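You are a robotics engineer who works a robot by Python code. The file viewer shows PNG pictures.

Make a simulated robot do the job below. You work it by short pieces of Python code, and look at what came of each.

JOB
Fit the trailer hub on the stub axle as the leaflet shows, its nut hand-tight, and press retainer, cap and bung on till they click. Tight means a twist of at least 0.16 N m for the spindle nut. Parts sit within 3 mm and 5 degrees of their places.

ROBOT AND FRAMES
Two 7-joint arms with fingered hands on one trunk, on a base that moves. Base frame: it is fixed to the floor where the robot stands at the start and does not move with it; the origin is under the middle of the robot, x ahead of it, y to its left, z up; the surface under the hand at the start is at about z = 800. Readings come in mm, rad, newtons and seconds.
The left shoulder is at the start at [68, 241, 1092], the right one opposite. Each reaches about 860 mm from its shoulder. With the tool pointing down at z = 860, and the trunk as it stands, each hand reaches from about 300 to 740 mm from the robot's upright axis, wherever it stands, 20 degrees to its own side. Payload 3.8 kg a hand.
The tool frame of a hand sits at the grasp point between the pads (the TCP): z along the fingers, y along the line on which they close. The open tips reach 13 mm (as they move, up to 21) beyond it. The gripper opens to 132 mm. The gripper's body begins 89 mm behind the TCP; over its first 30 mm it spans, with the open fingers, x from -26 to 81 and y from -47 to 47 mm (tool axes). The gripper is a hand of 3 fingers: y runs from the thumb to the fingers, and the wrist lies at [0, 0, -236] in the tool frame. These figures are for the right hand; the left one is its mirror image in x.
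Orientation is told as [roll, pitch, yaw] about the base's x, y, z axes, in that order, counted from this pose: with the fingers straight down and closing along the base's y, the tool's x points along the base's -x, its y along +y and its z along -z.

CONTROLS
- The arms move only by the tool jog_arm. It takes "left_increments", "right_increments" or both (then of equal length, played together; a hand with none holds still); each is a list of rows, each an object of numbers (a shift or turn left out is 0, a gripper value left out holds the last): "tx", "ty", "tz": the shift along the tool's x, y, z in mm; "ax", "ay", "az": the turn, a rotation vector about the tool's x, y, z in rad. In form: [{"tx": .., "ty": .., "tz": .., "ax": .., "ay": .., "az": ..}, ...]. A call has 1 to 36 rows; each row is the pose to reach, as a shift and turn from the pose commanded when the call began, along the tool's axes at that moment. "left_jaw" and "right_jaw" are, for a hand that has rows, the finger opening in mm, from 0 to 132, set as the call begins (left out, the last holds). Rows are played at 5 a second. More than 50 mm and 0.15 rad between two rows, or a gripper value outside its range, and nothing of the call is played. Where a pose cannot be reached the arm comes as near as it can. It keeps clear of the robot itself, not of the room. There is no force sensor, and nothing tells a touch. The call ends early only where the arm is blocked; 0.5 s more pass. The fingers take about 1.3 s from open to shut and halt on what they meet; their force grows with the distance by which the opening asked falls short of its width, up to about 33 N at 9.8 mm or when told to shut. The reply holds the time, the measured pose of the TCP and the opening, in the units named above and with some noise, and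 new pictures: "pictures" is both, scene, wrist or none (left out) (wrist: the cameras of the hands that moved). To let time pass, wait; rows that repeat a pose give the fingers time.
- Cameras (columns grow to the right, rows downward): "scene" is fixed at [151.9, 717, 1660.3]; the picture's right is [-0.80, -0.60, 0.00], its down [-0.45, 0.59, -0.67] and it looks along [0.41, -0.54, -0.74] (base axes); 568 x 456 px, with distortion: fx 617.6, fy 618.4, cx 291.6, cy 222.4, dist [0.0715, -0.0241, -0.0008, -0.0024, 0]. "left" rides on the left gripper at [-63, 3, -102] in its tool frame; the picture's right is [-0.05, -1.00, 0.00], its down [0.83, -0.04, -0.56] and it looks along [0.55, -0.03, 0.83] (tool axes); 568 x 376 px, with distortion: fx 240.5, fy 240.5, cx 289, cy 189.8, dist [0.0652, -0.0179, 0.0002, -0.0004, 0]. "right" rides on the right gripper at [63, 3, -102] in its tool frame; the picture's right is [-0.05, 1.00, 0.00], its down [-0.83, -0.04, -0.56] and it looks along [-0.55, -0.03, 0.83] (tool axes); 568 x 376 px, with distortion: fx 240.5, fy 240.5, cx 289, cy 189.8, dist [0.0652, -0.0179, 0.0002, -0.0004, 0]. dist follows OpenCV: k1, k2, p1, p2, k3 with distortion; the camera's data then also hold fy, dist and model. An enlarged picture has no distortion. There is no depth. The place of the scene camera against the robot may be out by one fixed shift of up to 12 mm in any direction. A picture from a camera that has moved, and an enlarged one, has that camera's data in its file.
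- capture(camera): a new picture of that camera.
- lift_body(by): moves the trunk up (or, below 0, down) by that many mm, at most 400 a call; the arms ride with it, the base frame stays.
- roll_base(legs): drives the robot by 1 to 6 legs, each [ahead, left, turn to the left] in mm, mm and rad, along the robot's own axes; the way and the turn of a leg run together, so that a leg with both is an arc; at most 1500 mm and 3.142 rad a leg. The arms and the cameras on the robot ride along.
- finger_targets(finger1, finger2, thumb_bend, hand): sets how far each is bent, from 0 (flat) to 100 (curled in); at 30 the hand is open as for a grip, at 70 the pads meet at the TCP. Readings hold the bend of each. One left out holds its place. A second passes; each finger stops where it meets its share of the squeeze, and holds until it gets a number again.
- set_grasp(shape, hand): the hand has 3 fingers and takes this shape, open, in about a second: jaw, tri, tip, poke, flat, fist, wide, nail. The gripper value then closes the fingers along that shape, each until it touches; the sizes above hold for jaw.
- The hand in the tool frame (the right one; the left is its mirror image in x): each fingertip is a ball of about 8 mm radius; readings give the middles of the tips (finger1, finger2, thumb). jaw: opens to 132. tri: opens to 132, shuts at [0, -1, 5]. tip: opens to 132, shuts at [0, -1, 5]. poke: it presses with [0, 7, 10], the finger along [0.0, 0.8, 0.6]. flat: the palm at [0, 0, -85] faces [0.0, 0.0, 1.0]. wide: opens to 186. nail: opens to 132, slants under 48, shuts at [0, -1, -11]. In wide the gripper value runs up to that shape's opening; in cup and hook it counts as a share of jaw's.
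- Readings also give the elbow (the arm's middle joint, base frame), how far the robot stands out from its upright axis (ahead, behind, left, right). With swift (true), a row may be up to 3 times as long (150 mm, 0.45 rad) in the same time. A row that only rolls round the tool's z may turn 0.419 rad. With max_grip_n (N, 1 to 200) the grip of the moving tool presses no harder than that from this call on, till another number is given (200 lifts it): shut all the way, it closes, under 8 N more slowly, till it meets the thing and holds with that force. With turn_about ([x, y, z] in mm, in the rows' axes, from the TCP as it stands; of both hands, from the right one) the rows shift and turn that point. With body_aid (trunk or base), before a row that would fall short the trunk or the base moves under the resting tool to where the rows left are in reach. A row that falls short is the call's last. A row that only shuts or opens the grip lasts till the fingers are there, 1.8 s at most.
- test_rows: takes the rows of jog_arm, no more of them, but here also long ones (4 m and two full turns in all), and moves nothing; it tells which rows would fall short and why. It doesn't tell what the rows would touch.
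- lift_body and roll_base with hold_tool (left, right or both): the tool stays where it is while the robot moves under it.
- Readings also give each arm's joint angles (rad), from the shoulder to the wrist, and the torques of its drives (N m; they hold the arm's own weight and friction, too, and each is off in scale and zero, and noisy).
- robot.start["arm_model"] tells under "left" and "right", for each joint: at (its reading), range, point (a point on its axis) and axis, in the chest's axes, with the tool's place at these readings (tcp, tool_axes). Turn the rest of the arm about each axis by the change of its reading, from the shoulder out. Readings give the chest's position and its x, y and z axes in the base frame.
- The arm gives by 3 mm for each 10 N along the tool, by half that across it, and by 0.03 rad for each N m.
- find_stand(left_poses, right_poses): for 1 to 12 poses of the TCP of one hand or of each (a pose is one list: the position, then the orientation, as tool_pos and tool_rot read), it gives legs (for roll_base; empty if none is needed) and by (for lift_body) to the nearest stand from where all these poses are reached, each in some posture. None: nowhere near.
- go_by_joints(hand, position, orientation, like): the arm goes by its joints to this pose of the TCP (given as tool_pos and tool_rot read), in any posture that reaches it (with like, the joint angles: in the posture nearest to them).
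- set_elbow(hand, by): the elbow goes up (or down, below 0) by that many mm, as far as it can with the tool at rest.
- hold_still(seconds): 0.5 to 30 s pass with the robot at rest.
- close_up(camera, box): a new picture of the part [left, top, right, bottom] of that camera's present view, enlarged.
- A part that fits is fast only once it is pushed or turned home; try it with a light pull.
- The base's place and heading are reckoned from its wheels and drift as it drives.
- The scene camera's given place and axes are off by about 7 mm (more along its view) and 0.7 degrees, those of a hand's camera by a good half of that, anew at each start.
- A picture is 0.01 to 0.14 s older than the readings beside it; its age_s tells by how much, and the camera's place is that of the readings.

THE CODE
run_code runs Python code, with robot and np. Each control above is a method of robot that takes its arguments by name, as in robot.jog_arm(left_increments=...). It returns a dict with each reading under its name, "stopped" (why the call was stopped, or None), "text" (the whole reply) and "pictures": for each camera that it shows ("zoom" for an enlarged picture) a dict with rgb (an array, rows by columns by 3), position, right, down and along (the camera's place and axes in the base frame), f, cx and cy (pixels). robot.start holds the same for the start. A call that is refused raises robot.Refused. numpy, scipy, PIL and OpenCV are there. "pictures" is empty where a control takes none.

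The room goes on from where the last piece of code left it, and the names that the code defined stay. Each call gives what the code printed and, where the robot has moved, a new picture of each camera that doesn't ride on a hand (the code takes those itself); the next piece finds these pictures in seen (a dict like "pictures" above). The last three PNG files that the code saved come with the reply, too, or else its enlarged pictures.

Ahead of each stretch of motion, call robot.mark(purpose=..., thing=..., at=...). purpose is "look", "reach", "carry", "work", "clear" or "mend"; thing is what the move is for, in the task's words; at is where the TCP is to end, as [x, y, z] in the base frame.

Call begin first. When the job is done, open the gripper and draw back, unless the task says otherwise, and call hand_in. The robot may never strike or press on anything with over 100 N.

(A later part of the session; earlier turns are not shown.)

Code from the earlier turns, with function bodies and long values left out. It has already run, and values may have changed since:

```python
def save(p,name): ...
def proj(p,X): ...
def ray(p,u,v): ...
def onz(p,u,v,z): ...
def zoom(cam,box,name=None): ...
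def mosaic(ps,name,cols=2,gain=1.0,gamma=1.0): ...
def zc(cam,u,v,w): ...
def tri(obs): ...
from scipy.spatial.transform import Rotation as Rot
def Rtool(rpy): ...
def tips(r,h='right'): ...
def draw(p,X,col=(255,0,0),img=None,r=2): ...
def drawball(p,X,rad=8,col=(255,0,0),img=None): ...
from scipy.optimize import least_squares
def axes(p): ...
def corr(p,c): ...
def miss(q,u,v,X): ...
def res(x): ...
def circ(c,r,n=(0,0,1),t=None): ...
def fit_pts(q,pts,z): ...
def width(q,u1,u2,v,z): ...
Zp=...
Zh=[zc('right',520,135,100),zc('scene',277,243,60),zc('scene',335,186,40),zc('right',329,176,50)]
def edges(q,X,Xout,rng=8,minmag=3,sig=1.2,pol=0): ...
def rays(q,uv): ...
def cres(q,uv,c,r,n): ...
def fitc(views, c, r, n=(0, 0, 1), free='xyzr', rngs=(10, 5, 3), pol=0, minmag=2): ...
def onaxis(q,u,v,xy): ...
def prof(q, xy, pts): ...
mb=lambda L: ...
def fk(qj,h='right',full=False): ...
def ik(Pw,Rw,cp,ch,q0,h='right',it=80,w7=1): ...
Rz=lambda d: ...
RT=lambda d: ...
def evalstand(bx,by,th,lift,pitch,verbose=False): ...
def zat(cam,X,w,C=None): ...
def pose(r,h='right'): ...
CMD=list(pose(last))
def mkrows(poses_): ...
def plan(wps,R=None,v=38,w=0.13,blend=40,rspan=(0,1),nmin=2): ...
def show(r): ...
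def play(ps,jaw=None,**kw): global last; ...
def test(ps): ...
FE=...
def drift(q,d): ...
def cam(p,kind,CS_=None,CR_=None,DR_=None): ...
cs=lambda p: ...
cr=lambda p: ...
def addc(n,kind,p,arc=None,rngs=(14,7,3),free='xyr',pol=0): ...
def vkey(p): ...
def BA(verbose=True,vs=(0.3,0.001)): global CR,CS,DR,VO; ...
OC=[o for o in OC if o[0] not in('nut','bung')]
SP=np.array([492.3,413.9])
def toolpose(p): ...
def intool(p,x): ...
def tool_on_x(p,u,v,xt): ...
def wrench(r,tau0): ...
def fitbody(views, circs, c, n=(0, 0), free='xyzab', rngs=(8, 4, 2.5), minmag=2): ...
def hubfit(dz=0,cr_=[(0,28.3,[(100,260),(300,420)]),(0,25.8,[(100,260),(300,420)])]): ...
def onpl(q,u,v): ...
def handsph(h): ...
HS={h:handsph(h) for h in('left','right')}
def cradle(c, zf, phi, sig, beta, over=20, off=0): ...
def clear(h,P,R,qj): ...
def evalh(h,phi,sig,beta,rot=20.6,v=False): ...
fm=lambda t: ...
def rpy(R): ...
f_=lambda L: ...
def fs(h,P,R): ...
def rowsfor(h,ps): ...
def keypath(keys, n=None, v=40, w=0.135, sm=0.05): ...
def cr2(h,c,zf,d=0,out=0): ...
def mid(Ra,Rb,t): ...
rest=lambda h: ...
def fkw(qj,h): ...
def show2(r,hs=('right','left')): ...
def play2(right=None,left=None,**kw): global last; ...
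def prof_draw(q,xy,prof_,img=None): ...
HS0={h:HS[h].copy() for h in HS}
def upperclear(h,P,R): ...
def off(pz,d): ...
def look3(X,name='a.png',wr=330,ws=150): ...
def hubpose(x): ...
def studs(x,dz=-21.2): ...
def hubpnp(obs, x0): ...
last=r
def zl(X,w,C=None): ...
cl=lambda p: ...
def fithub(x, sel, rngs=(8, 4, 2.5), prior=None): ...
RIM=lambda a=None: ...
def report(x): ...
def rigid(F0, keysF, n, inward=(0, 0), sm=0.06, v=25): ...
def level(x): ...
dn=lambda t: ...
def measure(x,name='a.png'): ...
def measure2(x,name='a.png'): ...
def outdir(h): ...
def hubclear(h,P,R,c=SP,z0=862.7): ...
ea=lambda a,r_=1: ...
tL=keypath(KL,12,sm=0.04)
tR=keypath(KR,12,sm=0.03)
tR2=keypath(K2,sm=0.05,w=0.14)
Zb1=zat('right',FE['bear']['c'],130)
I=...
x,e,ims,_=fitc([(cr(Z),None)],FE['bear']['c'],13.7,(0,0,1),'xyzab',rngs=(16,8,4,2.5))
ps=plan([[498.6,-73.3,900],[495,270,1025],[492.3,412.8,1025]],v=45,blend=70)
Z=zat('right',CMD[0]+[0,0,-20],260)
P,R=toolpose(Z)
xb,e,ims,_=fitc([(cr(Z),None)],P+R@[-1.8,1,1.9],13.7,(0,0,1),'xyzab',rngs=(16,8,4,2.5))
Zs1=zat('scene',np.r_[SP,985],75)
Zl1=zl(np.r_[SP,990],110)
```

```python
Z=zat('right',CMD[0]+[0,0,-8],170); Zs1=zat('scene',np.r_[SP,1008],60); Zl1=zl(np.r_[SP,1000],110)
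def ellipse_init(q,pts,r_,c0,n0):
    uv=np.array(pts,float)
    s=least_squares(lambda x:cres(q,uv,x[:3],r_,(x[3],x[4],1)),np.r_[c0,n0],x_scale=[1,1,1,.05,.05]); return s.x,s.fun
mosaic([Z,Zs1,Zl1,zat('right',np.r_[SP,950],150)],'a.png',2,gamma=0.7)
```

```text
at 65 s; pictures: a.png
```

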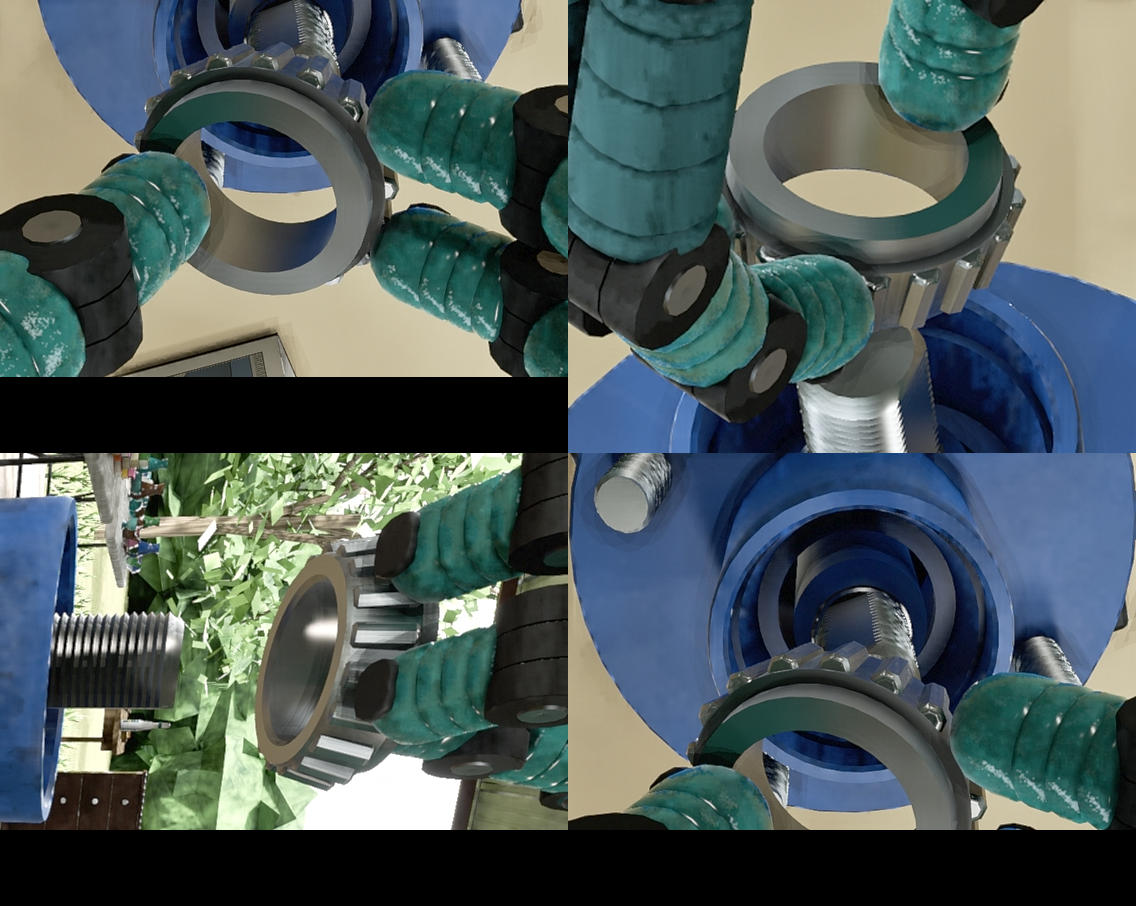

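```python
pr_=[(178,150),(200,129),(240,121),(290,136),(325,170),(336,210),(322,250),(285,270),(250,270),(210,252)]
ps_=[(u-568,v) for u,v in [(764,140),(790,100),(850,83),(968,160),(940,202),(875,217),(810,205),(775,178)]]
x1,f1=ellipse_init(cr(Z),pr_,13.7,[490,410,1017],[0.1,-0.4]); print(x1,f1.round(1))
x2,f2=ellipse_init(cs(Zs1),ps_,13.7,[490,410,1017],[0.1,-0.4]); print(x2,f2.round(1))
xr,e,i1=fitbody([cr(Z)],[[(0,13.7,[(-60,230)]),(0,18.4,[(-40,230)])]],x1[:3],x1[3:],rngs=(5,3,2)); print('right',xr,e)
xs,e,i2=fitbody([cs(Zs1)],[[(0,13.7,[(-50,220)]),(0,18.4,[(-50,20),(90,220)])]],x2[:3],x2[3:],rngs=(5,3,2)); print('scene',xs,e)
P,R=toolpose(Z); T=P+np.array(last['right_fingertips'])@R.T; n=np.r_[xr[3:],1]; n/=np.linalg.norm(n); d=T-xr[:3]; zz=d@n
print('tilt',np.degrees(np.arccos(n[2])),'tips dz',zz,'R',np.linalg.norm(d-zz[:,None]*n,axis=1))
Zh_=zat('right',np.r_[SP,950],150)
xh,e,i3=fitbody([cr(Zh_)],[[(0,28.3,[(100,260)]),(0,25.8,[(100,260)]),(-49.5,64.6,[(70,130),(230,290)])]],np.r_[SP+[-2.5,0],960.7],free='xyz',rngs=(8,4,2)); print('hub by right',xh,e)
mosaic(i1+i2+i3,'a.png',3)
```

```text
[ 493.431  407.423 1018.44     0.021   -0.323] [-0.   0.  -0.1  0.   0.1 -0.1  0.  -0.   0.1 -0. ]
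[ 494.755  405.593 1018.387    0.03    -0.297] [-0.1  0.1 -0.  -0.   0.1 -0.2  0.1  0.1]
right [ 492.827  407.273 1019.603    0.039   -0.316] 0.021
scene [ 494.403  405.961 1019.259    0.031   -0.319] 0.016
tilt 17.66290634166391 tips dz [-5.927 -5.651  8.197] R [29.587 28.795 12.804]
hub by right [490.196 415.185 961.93    0.      0.   ] 0.033
at 65 s; pictures: a.png
```

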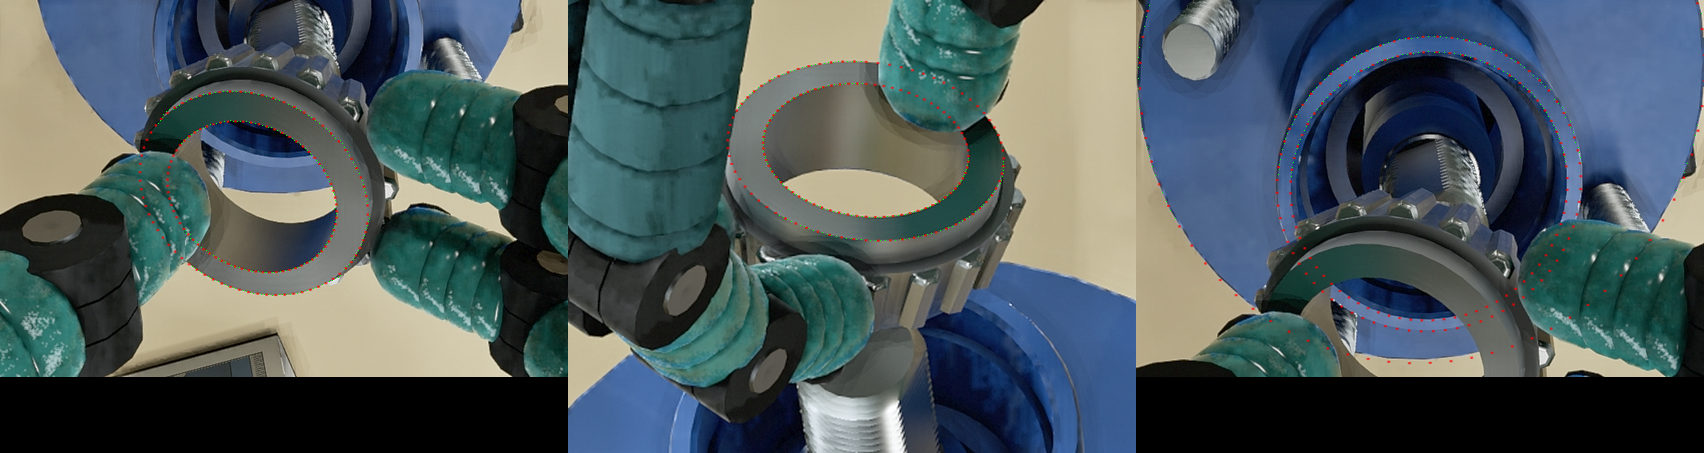

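```python
def move_part(c,n,c2,pivot=0,dyaw=0):
    # rigid hand move that takes a held part (point c, axis n) to c2, level
    n=np.array(n)/np.linalg.norm(n); a=np.cross(n,[0,0,1]); s=np.linalg.norm(a)
    Q=Rz(dyaw)@Rot.from_rotvec(a/max(s,1e-9)*np.arcsin(s)).as_matrix()
    return np.array(c2)+Q@(CMD[0]-c),Q@CMD[1]
nb=np.array([0.035,-0.317,1]); nb/=np.linalg.norm(nb)
cb=np.r_[SP,960.7]+[2.4,-7.9,58.1]-17*nb; print(cb)
k1=move_part(cb,nb,np.r_[SP,992]); k2=off(k1,[0,0,-15])
ps=keypath([tuple(CMD),k1,k2],6,v=8,sm=0.04); test(ps+[off(k2,[0,0,-15])])
robot.mark(purpose='mend',thing='bearing',at=[float(v) for v in k2[0]])
r=play(ps)
Z=zat('right',np.r_[SP,985],200); Zs1=zat('scene',np.r_[SP,985],70); Zl1=zl(np.r_[SP,985],110)
mosaic([Z,Zs1,Zl1],'a.png',3,gamma=0.7)
```

```text
[ 494.133  411.134 1002.604]
every row is in reach
right fingertips at the last pose, as now bent (base frame): [[478.0, 439.0, 972.0], [502.0, 440.0, 973.0], [489.0, 401.0, 986.0]]
t 66.5 stopped None pos [489.2 421.2 998.5] rpy [-17.4  -2.    0.2] err [-0.5 -1.   0.7] [ 0.23 -0.09 -0.06] w 27.7 
  tips [[12.8, 20.4, 3.9], [-12.6, 21.3, 4.2], [0.2, -20.4, 2.6]] q [2.311, 0.454, -1.557, 1.011, 1.902, -1.866, -0.101] tau [17.42, 5.2, 5.29, 0.16, -0.18, -0.27, -0.08] trunk [-399.0, 82.0]
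at 66 s; pictures: scene, a.png
```

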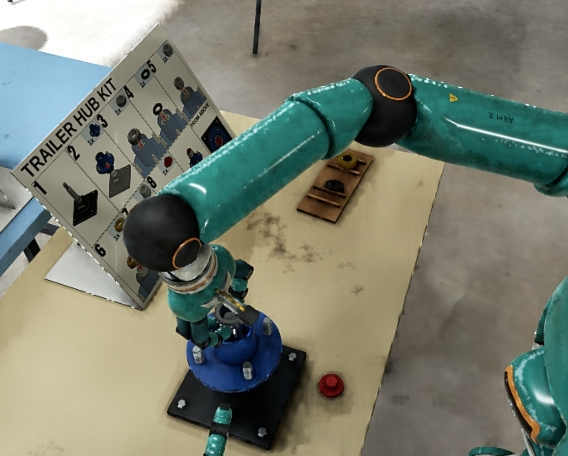

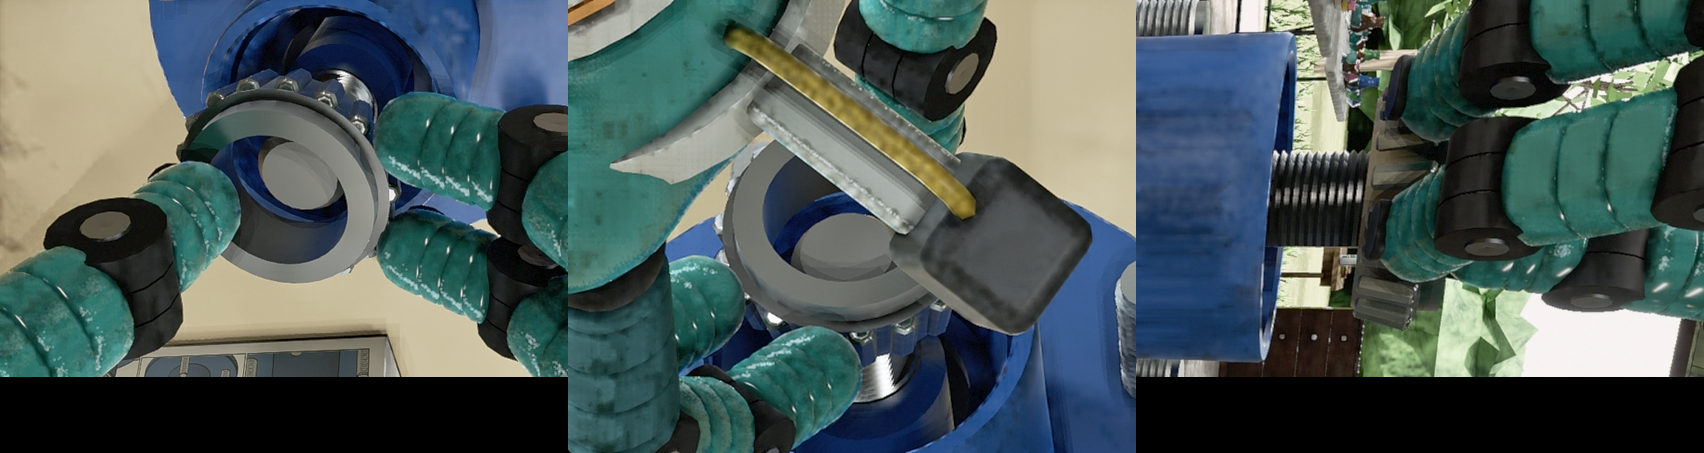

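```python
Z=zat('right',np.r_[SP,988],130)
xr,e,i1=fitbody([cr(Z)],[[(0,13.7,[(-60,230)]),(0,18.4,[(-40,230)])]],np.r_[SP+[-2,1],995],rngs=(14,8,4,2)); print('right',xr,e)
xt,e,i2=fitbody([cr(Z)],[[(0,7.6,[(-60,140)])]],np.r_[SP+[-2,1.3],983.2],free='xy',rngs=(8,4,2)); print('tip',xt,e)
Zh_=zat('right',np.r_[SP,950],170)
xh,e,i3=fitbody([cr(Zh_)],[[(0,28.3,[(110,250)]),(0,25.8,[(110,250)]),(-49.5,64.6,[(70,130),(230,290)])]],np.r_[SP+[-2,1],961.5],free='xyz',rngs=(8,4,2)); print('hub by right',xh,e)
xs,e,i4=fitbody([cs(Zs1)],[[(0,13.7,[(10,190)]),(0,18.4,[(10,190)])]],np.r_[SP,xr[2]-xh[2]+960.7],free='xyab',rngs=(10,5,3,2)); print('scene',xs,e)
mosaic(i1+i2+i3+i4,'a.png',2)
```

```text
right [490.543 414.556 993.311  -0.006  -0.012] 0.015
tip [490.413 416.424 983.2     0.      0.   ] 0.032
hub by right [490.283 415.983 961.114   0.      0.   ] 0.049
scene [492.394 412.331 992.897  -0.003   0.009] 0.04
at 66 s; pictures: a.png
```

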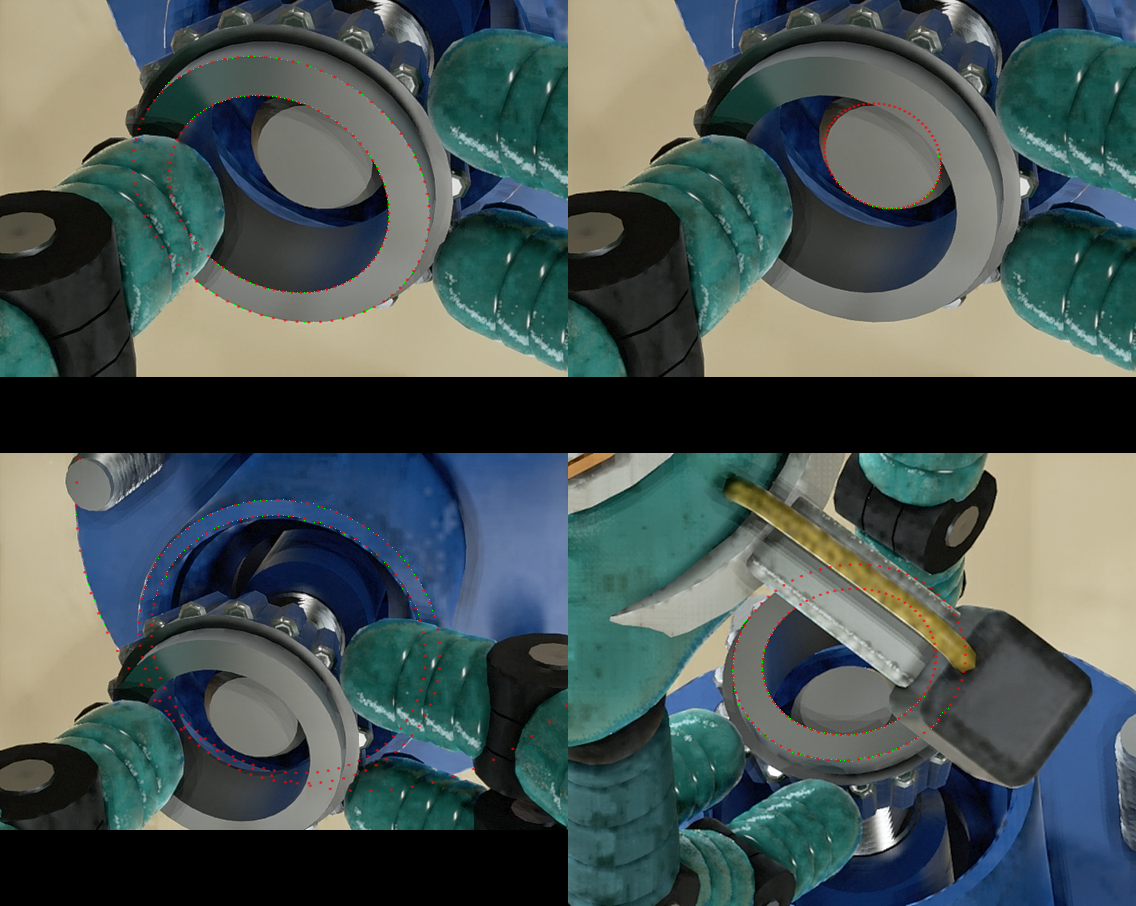

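```python
k=off(CMD,[-0.2,1.5,-11])
robot.mark(purpose='carry',thing='bearing',at=[float(v) for v in k[0]])
r=play(keypath([tuple(CMD),off(CMD,[-0.2,1.5,-4]),k],4))
robot.mark(purpose='clear',thing='bearing',at=[float(v) for v in k[0]])
r=play([tuple(CMD)],jaw=56)
Z=zat('right',np.r_[SP,965],200); Zs1=zat('scene',np.r_[SP,960],70); Zl1=zl(np.r_[SP,965],110)
mosaic([Z,Zs1,Zl1],'a.png',3,gamma=0.7)
```

```text
t 67.6 stopped None pos [490.1 423.1 987.4] rpy [-17.4  -2.1   0.1] err [ 0.6 -0.6  0.6] [ 0.23 -0.21 -0.23] w 27.7 
  tips [[12.8, 20.4, 3.9], [-12.6, 21.3, 4.2], [0.2, -20.4, 2.6]] q [2.293, 0.445, -1.557, 1.012, 1.89, -1.85, -0.094] tau [17.39, 4.29, 4.94, -0.35, -0.22, -0.29, -0.11] trunk [-399.0, 82.0]
t 68.9 stopped None pos [490.1 423.1 987.4] rpy [-17.4  -1.9   0.3] err [ 0.6 -0.6  0.6] [ 0.23 -0.04 -0.  ] w 55.8 
  tips [[12.4, 34.6, 5.0], [-12.1, 34.9, 4.8], [-0.4, -36.8, 3.4]] q [2.293, 0.443, -1.557, 1.012, 1.89, -1.85, -0.094] tau [17.09, 4.34, 4.49, -0.25, -0.11, -0.29, -0.09] trunk [-399.0, 82.0]
at 69 s; pictures: scene, a.png
```

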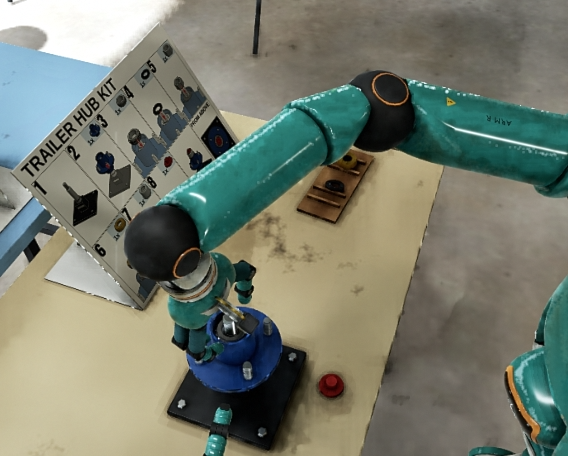

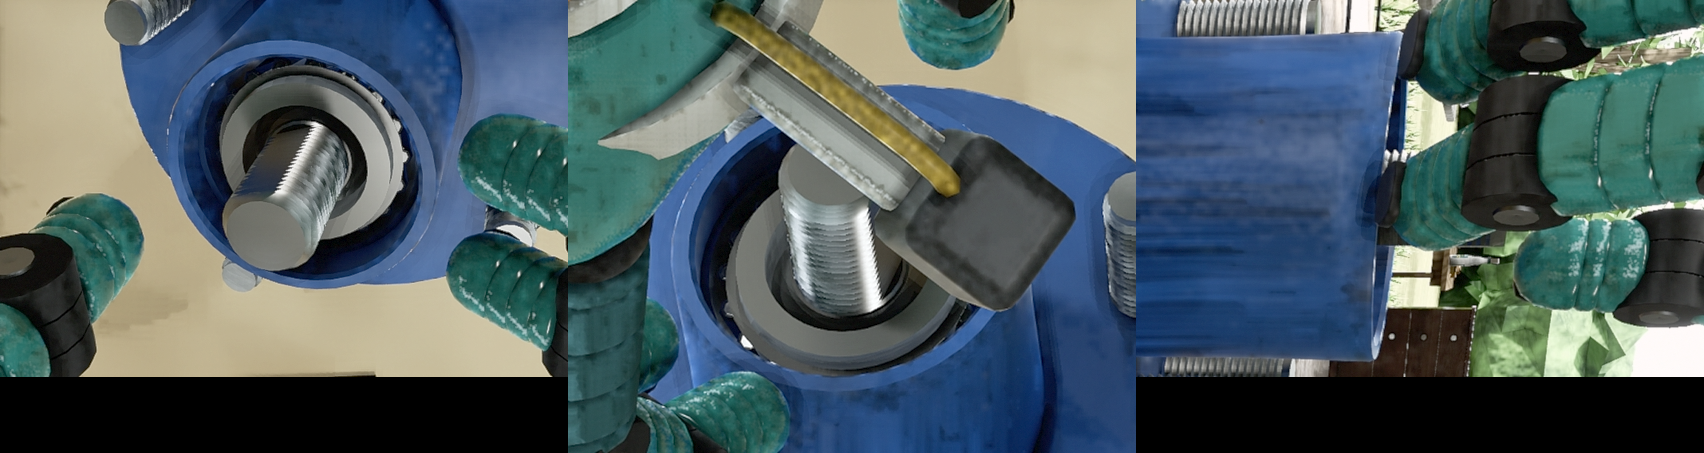

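```python
Z=zat('right',np.r_[SP,965],150)
xh,e,i3=fitbody([cr(Z)],[[(0,28.3,None),(0,25.8,None)]],np.r_[SP+[-2,2],961.1],free='xyzab',rngs=(12,6,3,2)); print('hub by right',xh,e)
xr,e,i1=fitbody([cr(Z)],[[(0,13.7,[(60,300)]),(0,18.4,[(60,300)])]],xh[:3]-[0,0,6],rngs=(14,8,4,2)); print('bearing',xr,e,xr[:3]-xh[:3])
Zt_=zat('right',np.r_[xh[:2],982],60)
xt,e,i2=fitbody([cr(Zt_)],[[(0,7.6,[(-110,150)])]],np.r_[xh[:2],982.5],free='xyz',rngs=(20,10,4,2)); print('tip',xt,e)
mosaic(i3+i1+i2+[Zp[0]],'a.png',2)
```

```text
hub by right [491.921 416.148 959.36   -0.089   0.083] 0.125
bearing [492.386 415.307 955.44    0.003   0.006] 0.021 [ 0.465 -0.841 -3.92 ]
tip [493.853 414.764 981.005   0.      0.   ] 0.014
at 69 s; pictures: a.png
```

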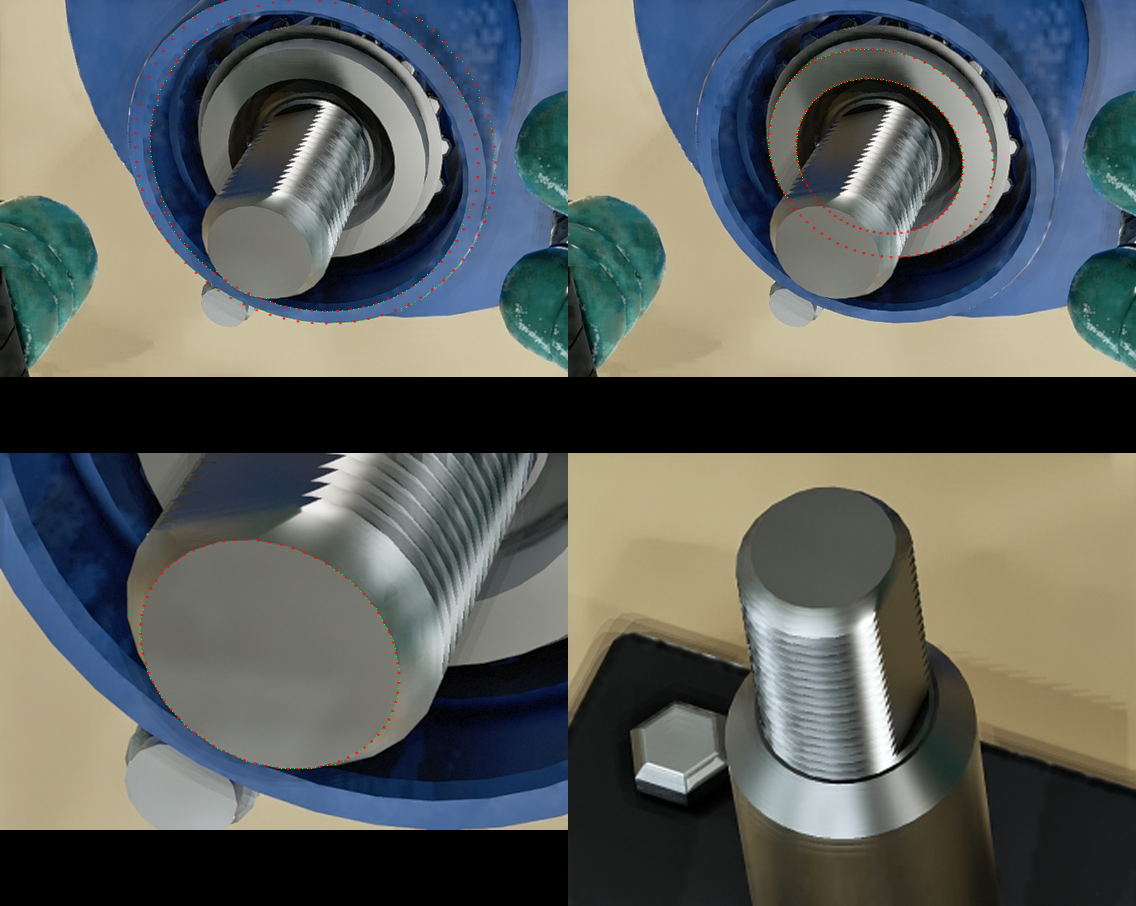

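```python
xh,e,i3=fitbody([cr(Z)],[[(0,28.3,None),(0,25.8,None)]],np.r_[xr[:2],960.7],free='xyzab',rngs=(5,3,2)); print('hub',xh,e,'bearing below rim',xr[:3]-xh[:3])
xt,e,i2,_=fitc([(cr(Zt_),None)],np.r_[xr[:2],982],7.6,(0,0,1),'zr',rngs=(20,10,4,2)); print('tip',xt,e)
q=cr(Zt_)
def oncyl(q,u,v,c,r_):
    d=ray(q,u,v); o=q['position'][:2]-c; a=d[:2]@d[:2]; b=o@d[:2]; t=(-b-np.sqrt(max(b*b-a*(o@o-r_*r_),0)))/a; X=q['position']+t*d
    return np.degrees(np.arctan2(X[1]-c[1],X[0]-c[0])).round(1)%360,X[2].round(1)
print([oncyl(q,u,v-453,xr[:2],9.5) for u,v in [(148,535),(303,505),(306,495),(320,466)]])
print([oncyl(cs(Zp[0]),u,v,SP,9.5) for u,v in [(302,168),(328,300),(346,95),(361,240)]])
# washer flat
W=FE['wash']; nw=np.r_[W['n'],1]; nw/=np.linalg.norm(nw)
def onplane(q,u,v,c,n): d=ray(q,u,v); return q['position']+d*((c-q['position'])@n)/(d@n)
q=cam(Zh[3],'r0'); a=onplane(q,927-568,614-453,W['c'],nw)-W['c']; b=onplane(q,932-568,697-453,W['c'],nw)-W['c']
print(a,b,np.linalg.norm(a),np.linalg.norm(b),np.linalg.norm((a+b)/2)); fl=np.cross(nw,b-a); fl*=np.sign(fl@(a+b))/np.linalg.norm(fl); print('flat dir',fl,np.degrees(np.arctan2(fl[1],fl[0])),'normal',nw,np.degrees(np.arctan2(nw[1],nw[0])),np.degrees(np.arccos(nw[2])))
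x,e,i4,_=fitc([(q,[(150,410)])],W['c'],9.9,nw,'xyr',rngs=(8,4,2)); print('hole',x,e)
mosaic(i3+i2+i4,'a.png',3)
```

```text
hub [491.978 415.16  961.571   0.003   0.002] 0.023 bearing below rim [ 0.407  0.147 -6.13 ]
tip [492.386 415.307 982.999   7.452   0.      0.   ] 0.074
[(np.float64(215.9), np.float64(984.1)), (np.float64(164.6), np.float64(982.0)), (np.float64(165.4), np.float64(981.0)), (np.float64(166.4), np.float64(977.8))]
[(np.float64(158.3), np.float64(980.8)), (np.float64(163.7), np.float64(954.8)), (np.float64(206.9), np.float64(984.4)), (np.float64(201.0), np.float64(958.4))]
[-6.5    7.127  2.064] [4.852 8.278 1.774] 9.86404212950456 9.757287801821533 7.9803319928732765
flat dir [-0.092  0.966  0.24 ] 95.42947357405774 normal [ 0.049 -0.237  0.97 ] -78.36302328742318 13.975516185953659
hole [606.415 -11.17  816.376   9.727   0.05   -0.244] 0.005
at 69 s; pictures: a.png
```

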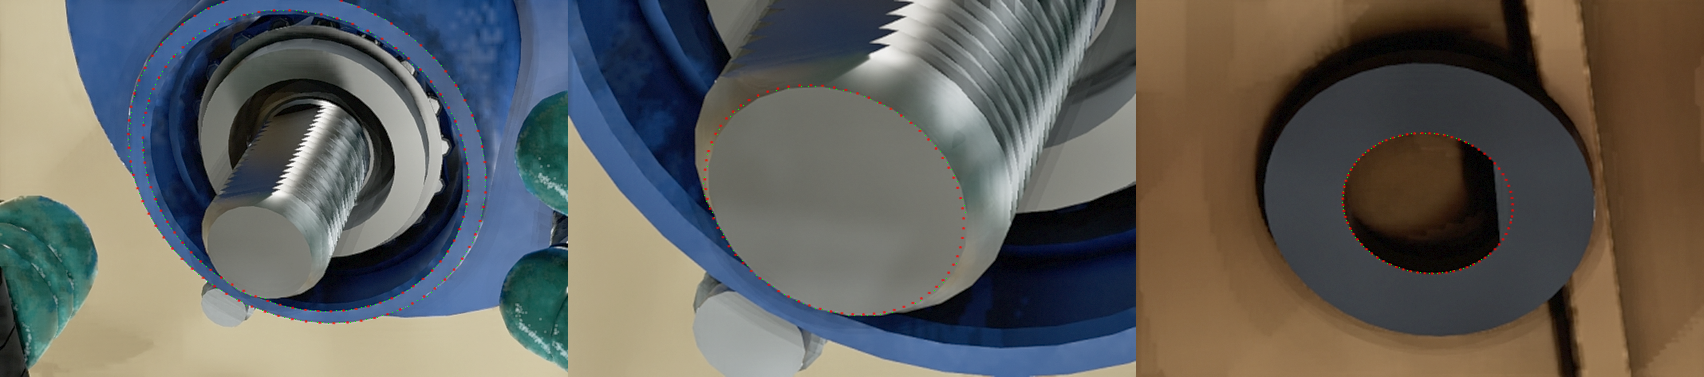

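```python
a=np.cross([0,0,1],nw); Qw=Rot.from_rotvec(a/np.linalg.norm(a)*np.arcsin(np.linalg.norm(a))).as_matrix()
R_w=Qw@RT(-78.4); Wc=W['c']+[0.2,0,0]
hov=Wc+nw*50
robot.mark(purpose='reach',thing='washer',at=[float(v) for v in Wc])
K=[tuple(CMD),off(CMD,[0,5,42]),(np.array([520,300,1020.]),mid(CMD[1],R_w,0.25)),(Wc+nw*95+[0,20,0],mid(CMD[1],R_w,0.95)),(hov,R_w)]
ps=keypath(K,v=45,w=0.14,sm=0.04); print(len(ps),[round(hubclear('right',*p)) for p in ps[:8]]); test(ps+[(Wc,R_w)])
r=play(ps)
r=robot.set_grasp(shape='nail',hand='right'); last=r; show(r)
Z=robot.capture(camera='right')['pictures']['right']; Zw=zat('right',Wc,110); mosaic([Z,Zw,zat('scene',hov+[0,0,20],130)],'a.png',3,gamma=0.7)
```

```text
15 [37, 44, 21, 12, 40, 67, 99, 134]
every row is in reach
right fingertips at the last pose, as now bent (base frame): [[638.0, 8.0, 815.0], [643.0, -15.0, 809.0], [570.0, -19.0, 814.0]]
t 72.4 stopped None pos [610.4 -24.2 867.9] rpy [ -0.2  14.  -78.4] err [ 1.3 -1.3  3. ] [-0.04  0.21  0.07] w 55.8 
  tips [[12.4, 34.6, 5.0], [-12.1, 34.9, 4.8], [-0.4, -36.8, 3.4]] q [1.838, 1.85, -1.702, 1.669, 2.066, -1.169, 0.323] tau [5.59, 3.56, 5.77, -0.05, 0.1, 0.13, -0.01] trunk [-399.0, 82.0]
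t 73.3 stopped None pos [610.3 -24.1 868.1] rpy [ -0.2  13.8 -78.4] err [ 1.2 -1.2  3.2] [-0.2   0.12  0.  ] w 124.7 
  tips [[11.6, 73.6, 4.9], [-12.6, 73.8, 5.4], [0.1, -73.9, 3.7]] q [1.84, 1.85, -1.702, 1.669, 2.065, -1.169, 0.323] tau [6.63, 2.97, 5.82, -0.09, 0.31, -0.01, -0.07] trunk [-399.0, 82.0]
at 73 s; pictures: scene, a.png
```

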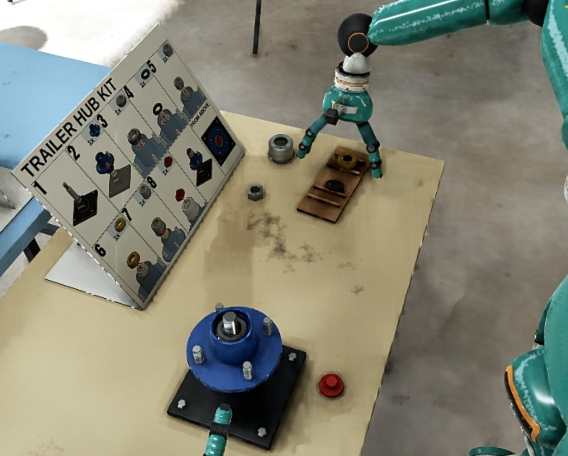

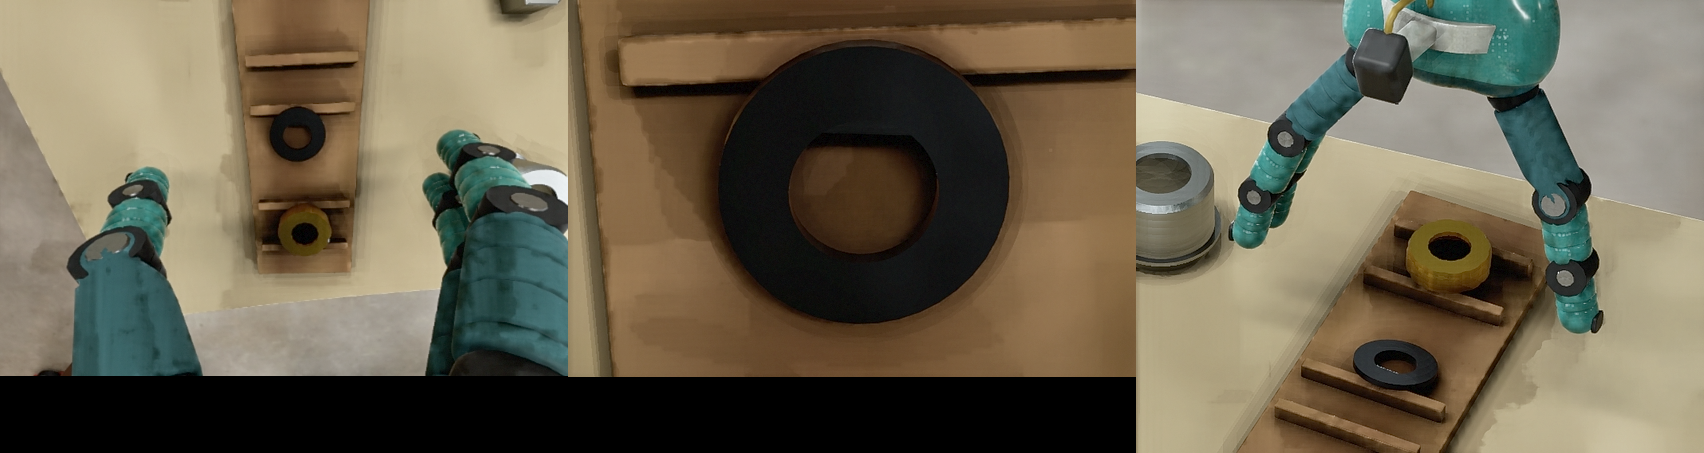

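```python
I=[addc('wash','r',Zw),addc('ret','r',zat('right',FE['ret']['c'],80))]
r=play(keypath([tuple(CMD),(Wc+nw*22,R_w)],5),jaw=47,max_grip_n=5)
Z=zat('right',Wc+nw*10,260); Zw=zat('right',Wc,130); Zs1=zat('scene',Wc+nw*22,70)
P,R=toolpose(Z); T=P+np.array(last['right_fingertips'])@R.T; print(P,last['right_bend'])
mosaic([drawball(cr(Z),T),Zw,drawball(cs(Zs1),T)],'a.png',3,gamma=0.7)
```

```text
wash r [ 1.06 -0.5   0.  ] 19.36 0.092 103
ret r [1.41 0.77 0.  ] 9.14 0.108 107
t 74.9 stopped None pos [608.  -17.5 840.2] rpy [ -0.2  13.8 -78.4] err [ 0.3 -1.2  2.5] [-0.2   0.12  0.  ] w 57.3 
  tips [[11.6, 31.8, -9.6], [-11.8, 32.8, -8.7], [-0.2, -40.2, -0.7]] q [1.878, 1.81, -1.826, 1.676, 2.066, -1.075, 0.323] tau [6.45, 2.85, 5.62, -0.13, 0.13, -0.02, -0.03] trunk [-399.0, 82.0]
[607.601 -18.787 838.637] [59.0, 58.0, 42.0]
at 75 s; pictures: scene, a.png
```

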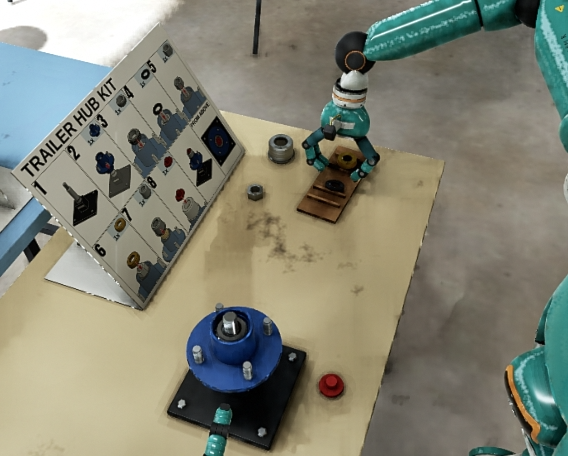

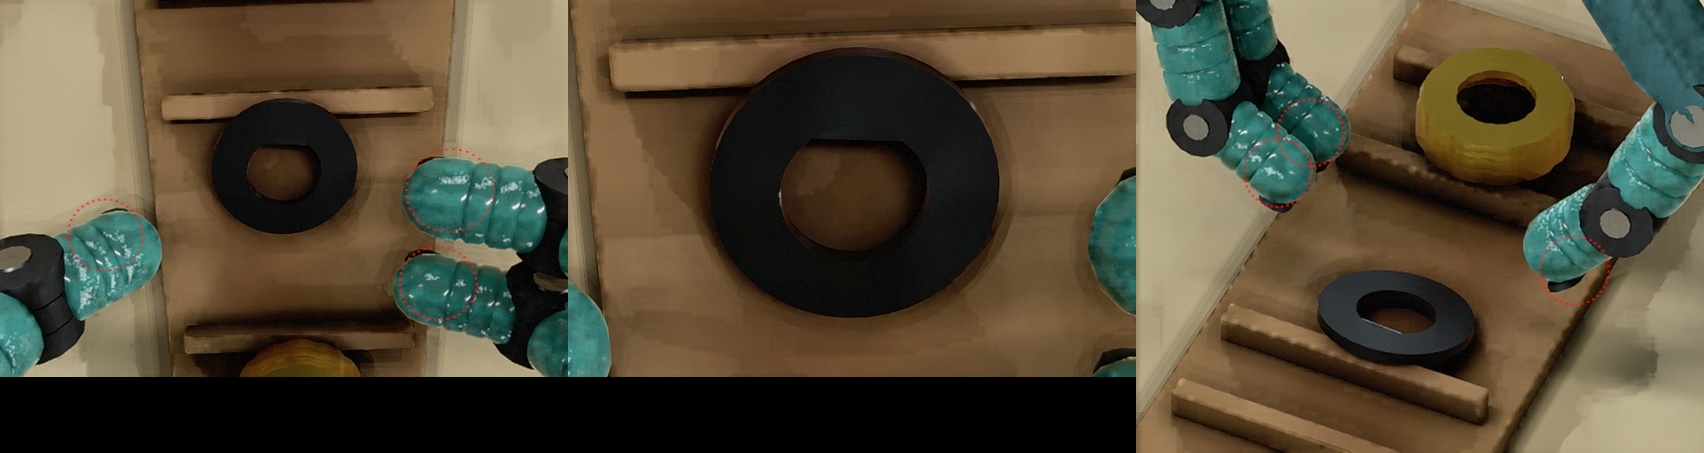

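```python
OC=OC[:-2]
p=robot.capture(camera='right')['pictures']['right']; P,R=toolpose(p)
Tt=np.array([[11.6,31.8,-9.6],[-11.8,32.8,-8.7],[0,-33,-9.5]]); T=P+Tt@R.T
Za=zat('scene',T[0]-nw*3,26); Zb_=zat('scene',T[2]-nw*3,26); Zw=zat('right',Wc,120); Zc_=zat('right',(T[0]+T[1])/2,130)
x,e,i1=fitbody([cr(Zw)],[[(0,18.9,[(-150,-10)]),(0,9.73,[(140,240)]),(0,9.73,[(-60,50)]),(0,18.9,[(150,200)]),(0,18.9,[(-10,40)])]],Wc+[0.8,-0.8,0],W['n'],free='xyz',rngs=(10,5,3,2),minmag=1); print(x,e,R.T@(x[:3]-P))
mosaic([drawball(cs(Za),T),drawball(cs(Zb_),T),i1[0],drawball(cr(Zc_),T)],'a.png',2,gamma=0.7)
```

```text
[607.052 -12.413 815.393   0.05   -0.244] 0.027 [ 0.615  0.861 24.084]
at 75 s; pictures: a.png
```

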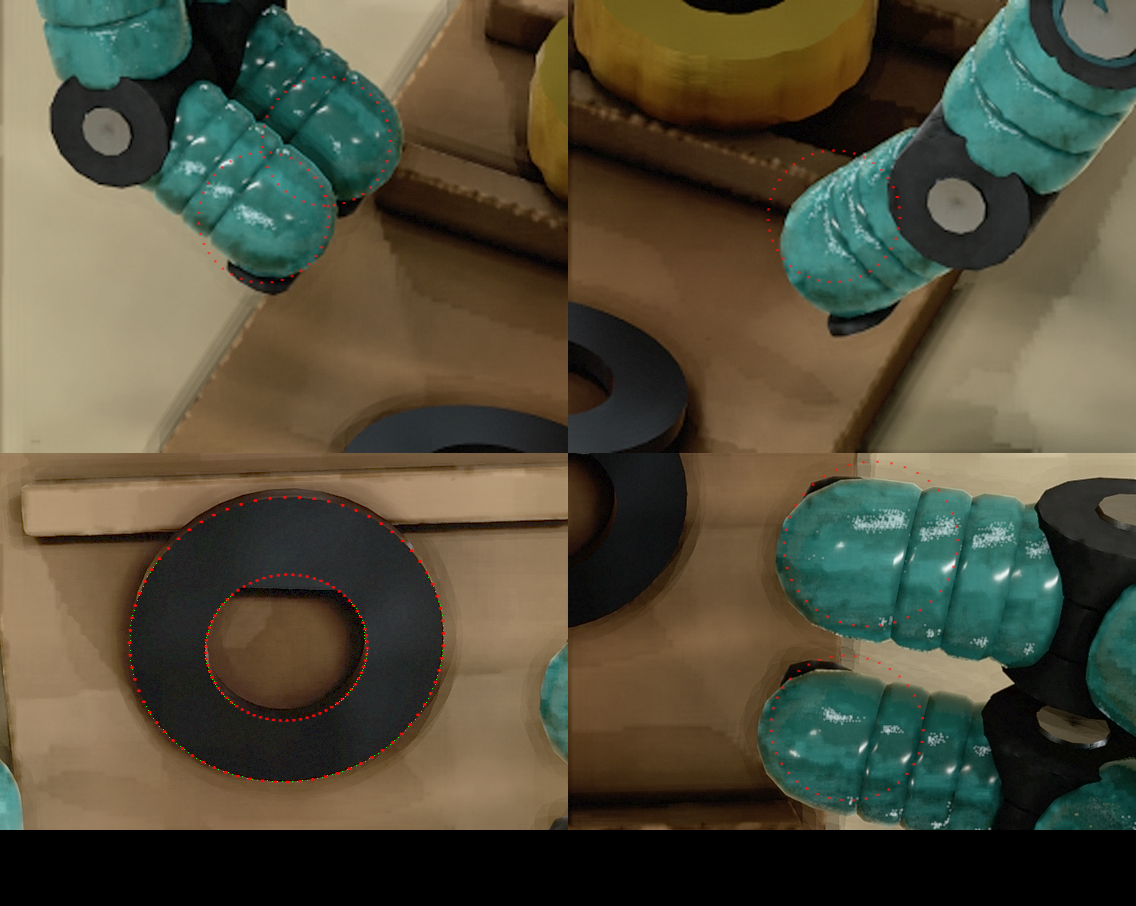

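```python
def tmove(d): return (CMD[0]+CMD[1]@np.array(d,float),CMD[1])
r=play(keypath([tuple(CMD),tmove([0.3,0.4,18])],4))
def washer_in_tool(guess,w=150):
    p=robot.capture(camera='right')['pictures']['right']; P,R=toolpose(p); c=P+R@np.array(guess,float); Zw=zat('right',c,w); return Zw,P,R,c
Zw,P,R,c=washer_in_tool([0.3,0.4,6],200)
x,e,i1=fitbody([cr(Zw)],[[(0,18.9,[(-150,-10)]),(0,9.73,[(140,240)]),(0,9.73,[(-60,50)])]],c,W['n'],free='xyz',rngs=(10,5,3,2),minmag=1); print(x,e,R.T@(x[:3]-P),P)
T=P+np.array(last['right_fingertips'])@R.T
mosaic([i1[0],drawball(cs(zat('scene',Wc+nw*6,55)),T)],'a.png',2,gamma=0.8)
```

```text
t 76.3 stopped None pos [606.  -13.7 820.8] rpy [ -0.2  13.8 -78.4] err [-1.2 -2.1  0.5] [-0.2   0.12  0.  ] w 48.5 
  tips [[12.2, 31.1, -10.2], [-12.2, 32.3, -10.9], [-0.3, -33.5, -12.9]] q [1.841, 1.784, -1.834, 1.677, 2.065, -1.023, 0.326] tau [6.51, 3.73, 5.69, 0.62, 0.14, 0.09, -0.18] trunk [-399.0, 82.0]
[606.519 -12.211 815.115   0.05   -0.244] 0.042 [0.006 0.608 5.419] [606.215 -13.611 820.376]
at 76 s; pictures: scene, a.png
```

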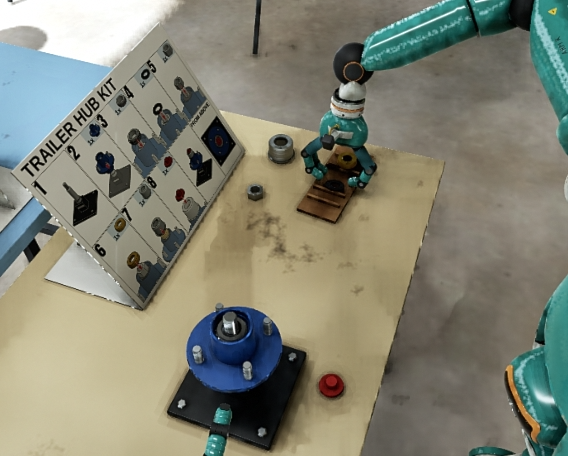

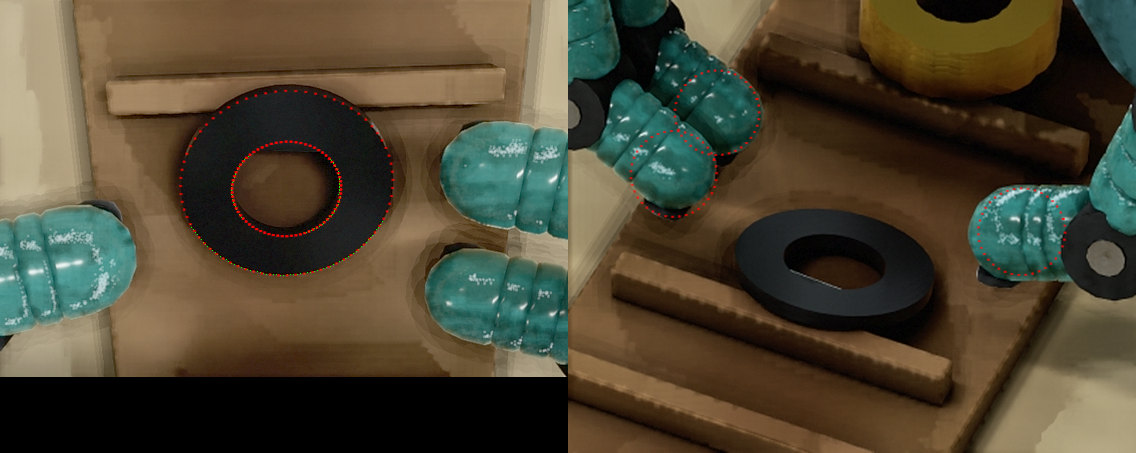

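```python
Zt1=zat('right',T[2]+R@[2,4,6],55); Zt2=zat('scene',T[2]+R@[0,3,6],20); Zf1=zat('right',T[0]+R@[2,-4,6],55); Zf2=zat('scene',T[0]+R@[0,-3,6],20)
def grid(q,X0,img=None):
    im=np.ascontiguousarray((255*(q['rgb']/255.)**0.6).astype(np.uint8)); return im
mosaic([grid(z,None) for z in (Zt1,Zt2,Zf1,Zf2)],'a.png',2)
```

```text
at 76 s; pictures: a.png
```

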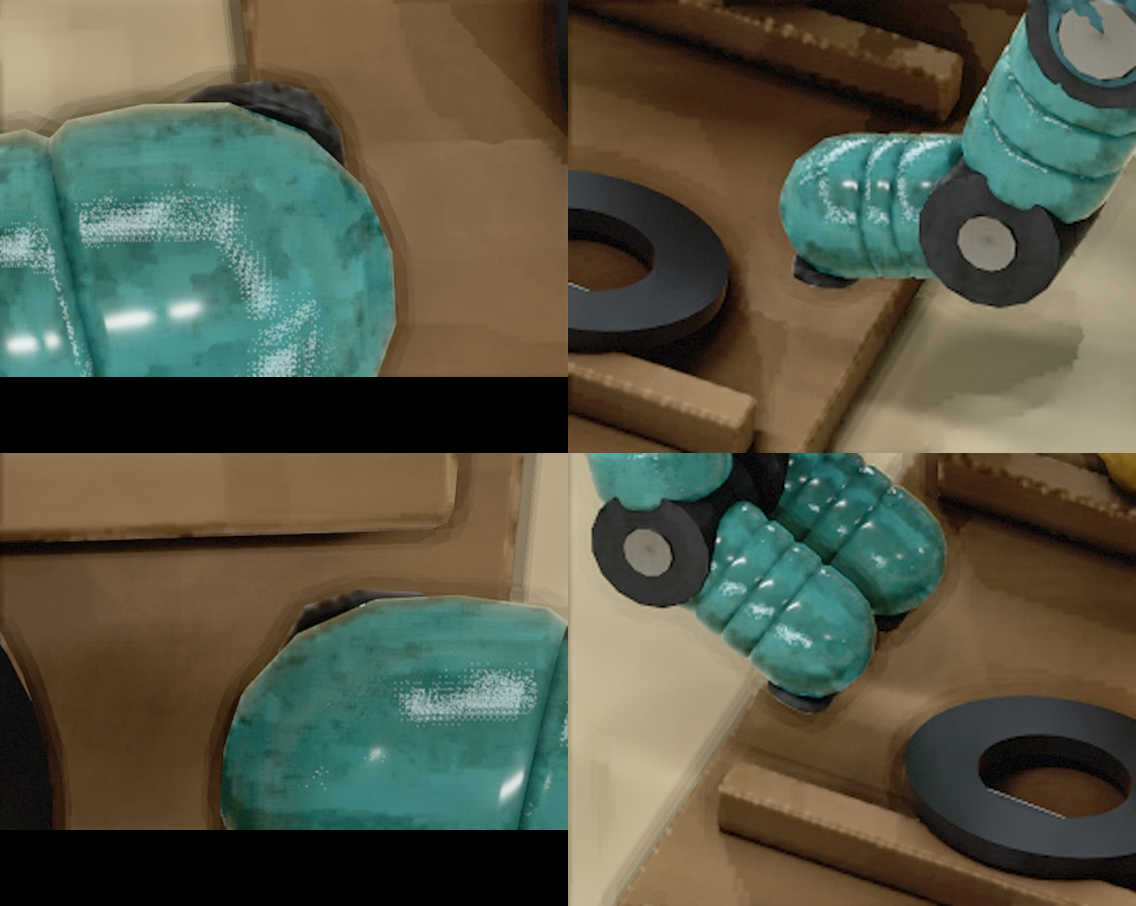

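```python
k=(tmove([0,0.5,12.2])[0],CMD[1]@Rot.from_rotvec([-0.04,0,0]).as_matrix())
r=play(keypath([tuple(CMD),k],4))
r=play([tuple(CMD)],jaw=0,max_grip_n=5)
def washfit(guess,nt=(0,0,-1),w=170,rngs=(14,8,4,2)):
    Zw,P,R,c=washer_in_tool(guess,w); n=R@np.array(nt,float); n/=n[2]
    a0=np.degrees(np.arctan2(-R[1,0],-R[0,0]))  # azimuth away from the camera
    x,e,i1=fitbody([cr(Zw)],[[(0,18.9,[(a0-45,a0+45),(a0+135,a0+225)]),(0,9.73,[(a0+60,a0+130),(a0-130,a0-60)])]],c,n[:2],free='xyzab',rngs=rngs,minmag=1)
    print(x,e,intool(Zw,np.r_[x[:3],0,x[3:]]),P); return x,Zw,i1[0]
x,Zw,im=washfit([0,0,-6.5])
mosaic([im,Zw,zat('scene',Wc,45)],'a.png',3,gamma=0.7)
```

```text
t 77.6 stopped None pos [607.1  -9.9 810.1] rpy [  2.1  13.7 -78.3] err [ 0.  -1.2  1.6] [-0.32  0.15  0.19] w 48.5 
  tips [[12.2, 31.1, -10.2], [-12.2, 32.3, -10.9], [-0.3, -33.5, -12.9]] q [1.82, 1.789, -1.841, 1.716, 2.028, -0.944, 0.356] tau [6.18, 2.85, 5.76, -0.1, 0.23, 0.22, -0.15] trunk [-399.0, 82.0]
t 78.9 stopped None pos [607.3  -9.9 810.5] rpy [  2.1  13.7 -78.3] err [ 0.2 -1.2  2. ] [-0.32  0.15  0.19] w 29.4 
  tips [[11.4, 21.6, -10.5], [-11.5, 22.6, -10.8], [0.0, -25.3, -12.2]] q [1.82, 1.789, -1.841, 1.714, 2.03, -0.946, 0.354] tau [5.94, 2.97, 5.13, 0.4, 0.12, 0.01, -0.08] trunk [-399.0, 82.0]
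[605.471 -11.135 813.546   0.027  -0.169] 0.055 (array([-0.15, -1.48, -4.72]), array([4.  , 1.57])) [606.829  -9.581 809.054]
at 79 s; pictures: scene, a.png
```

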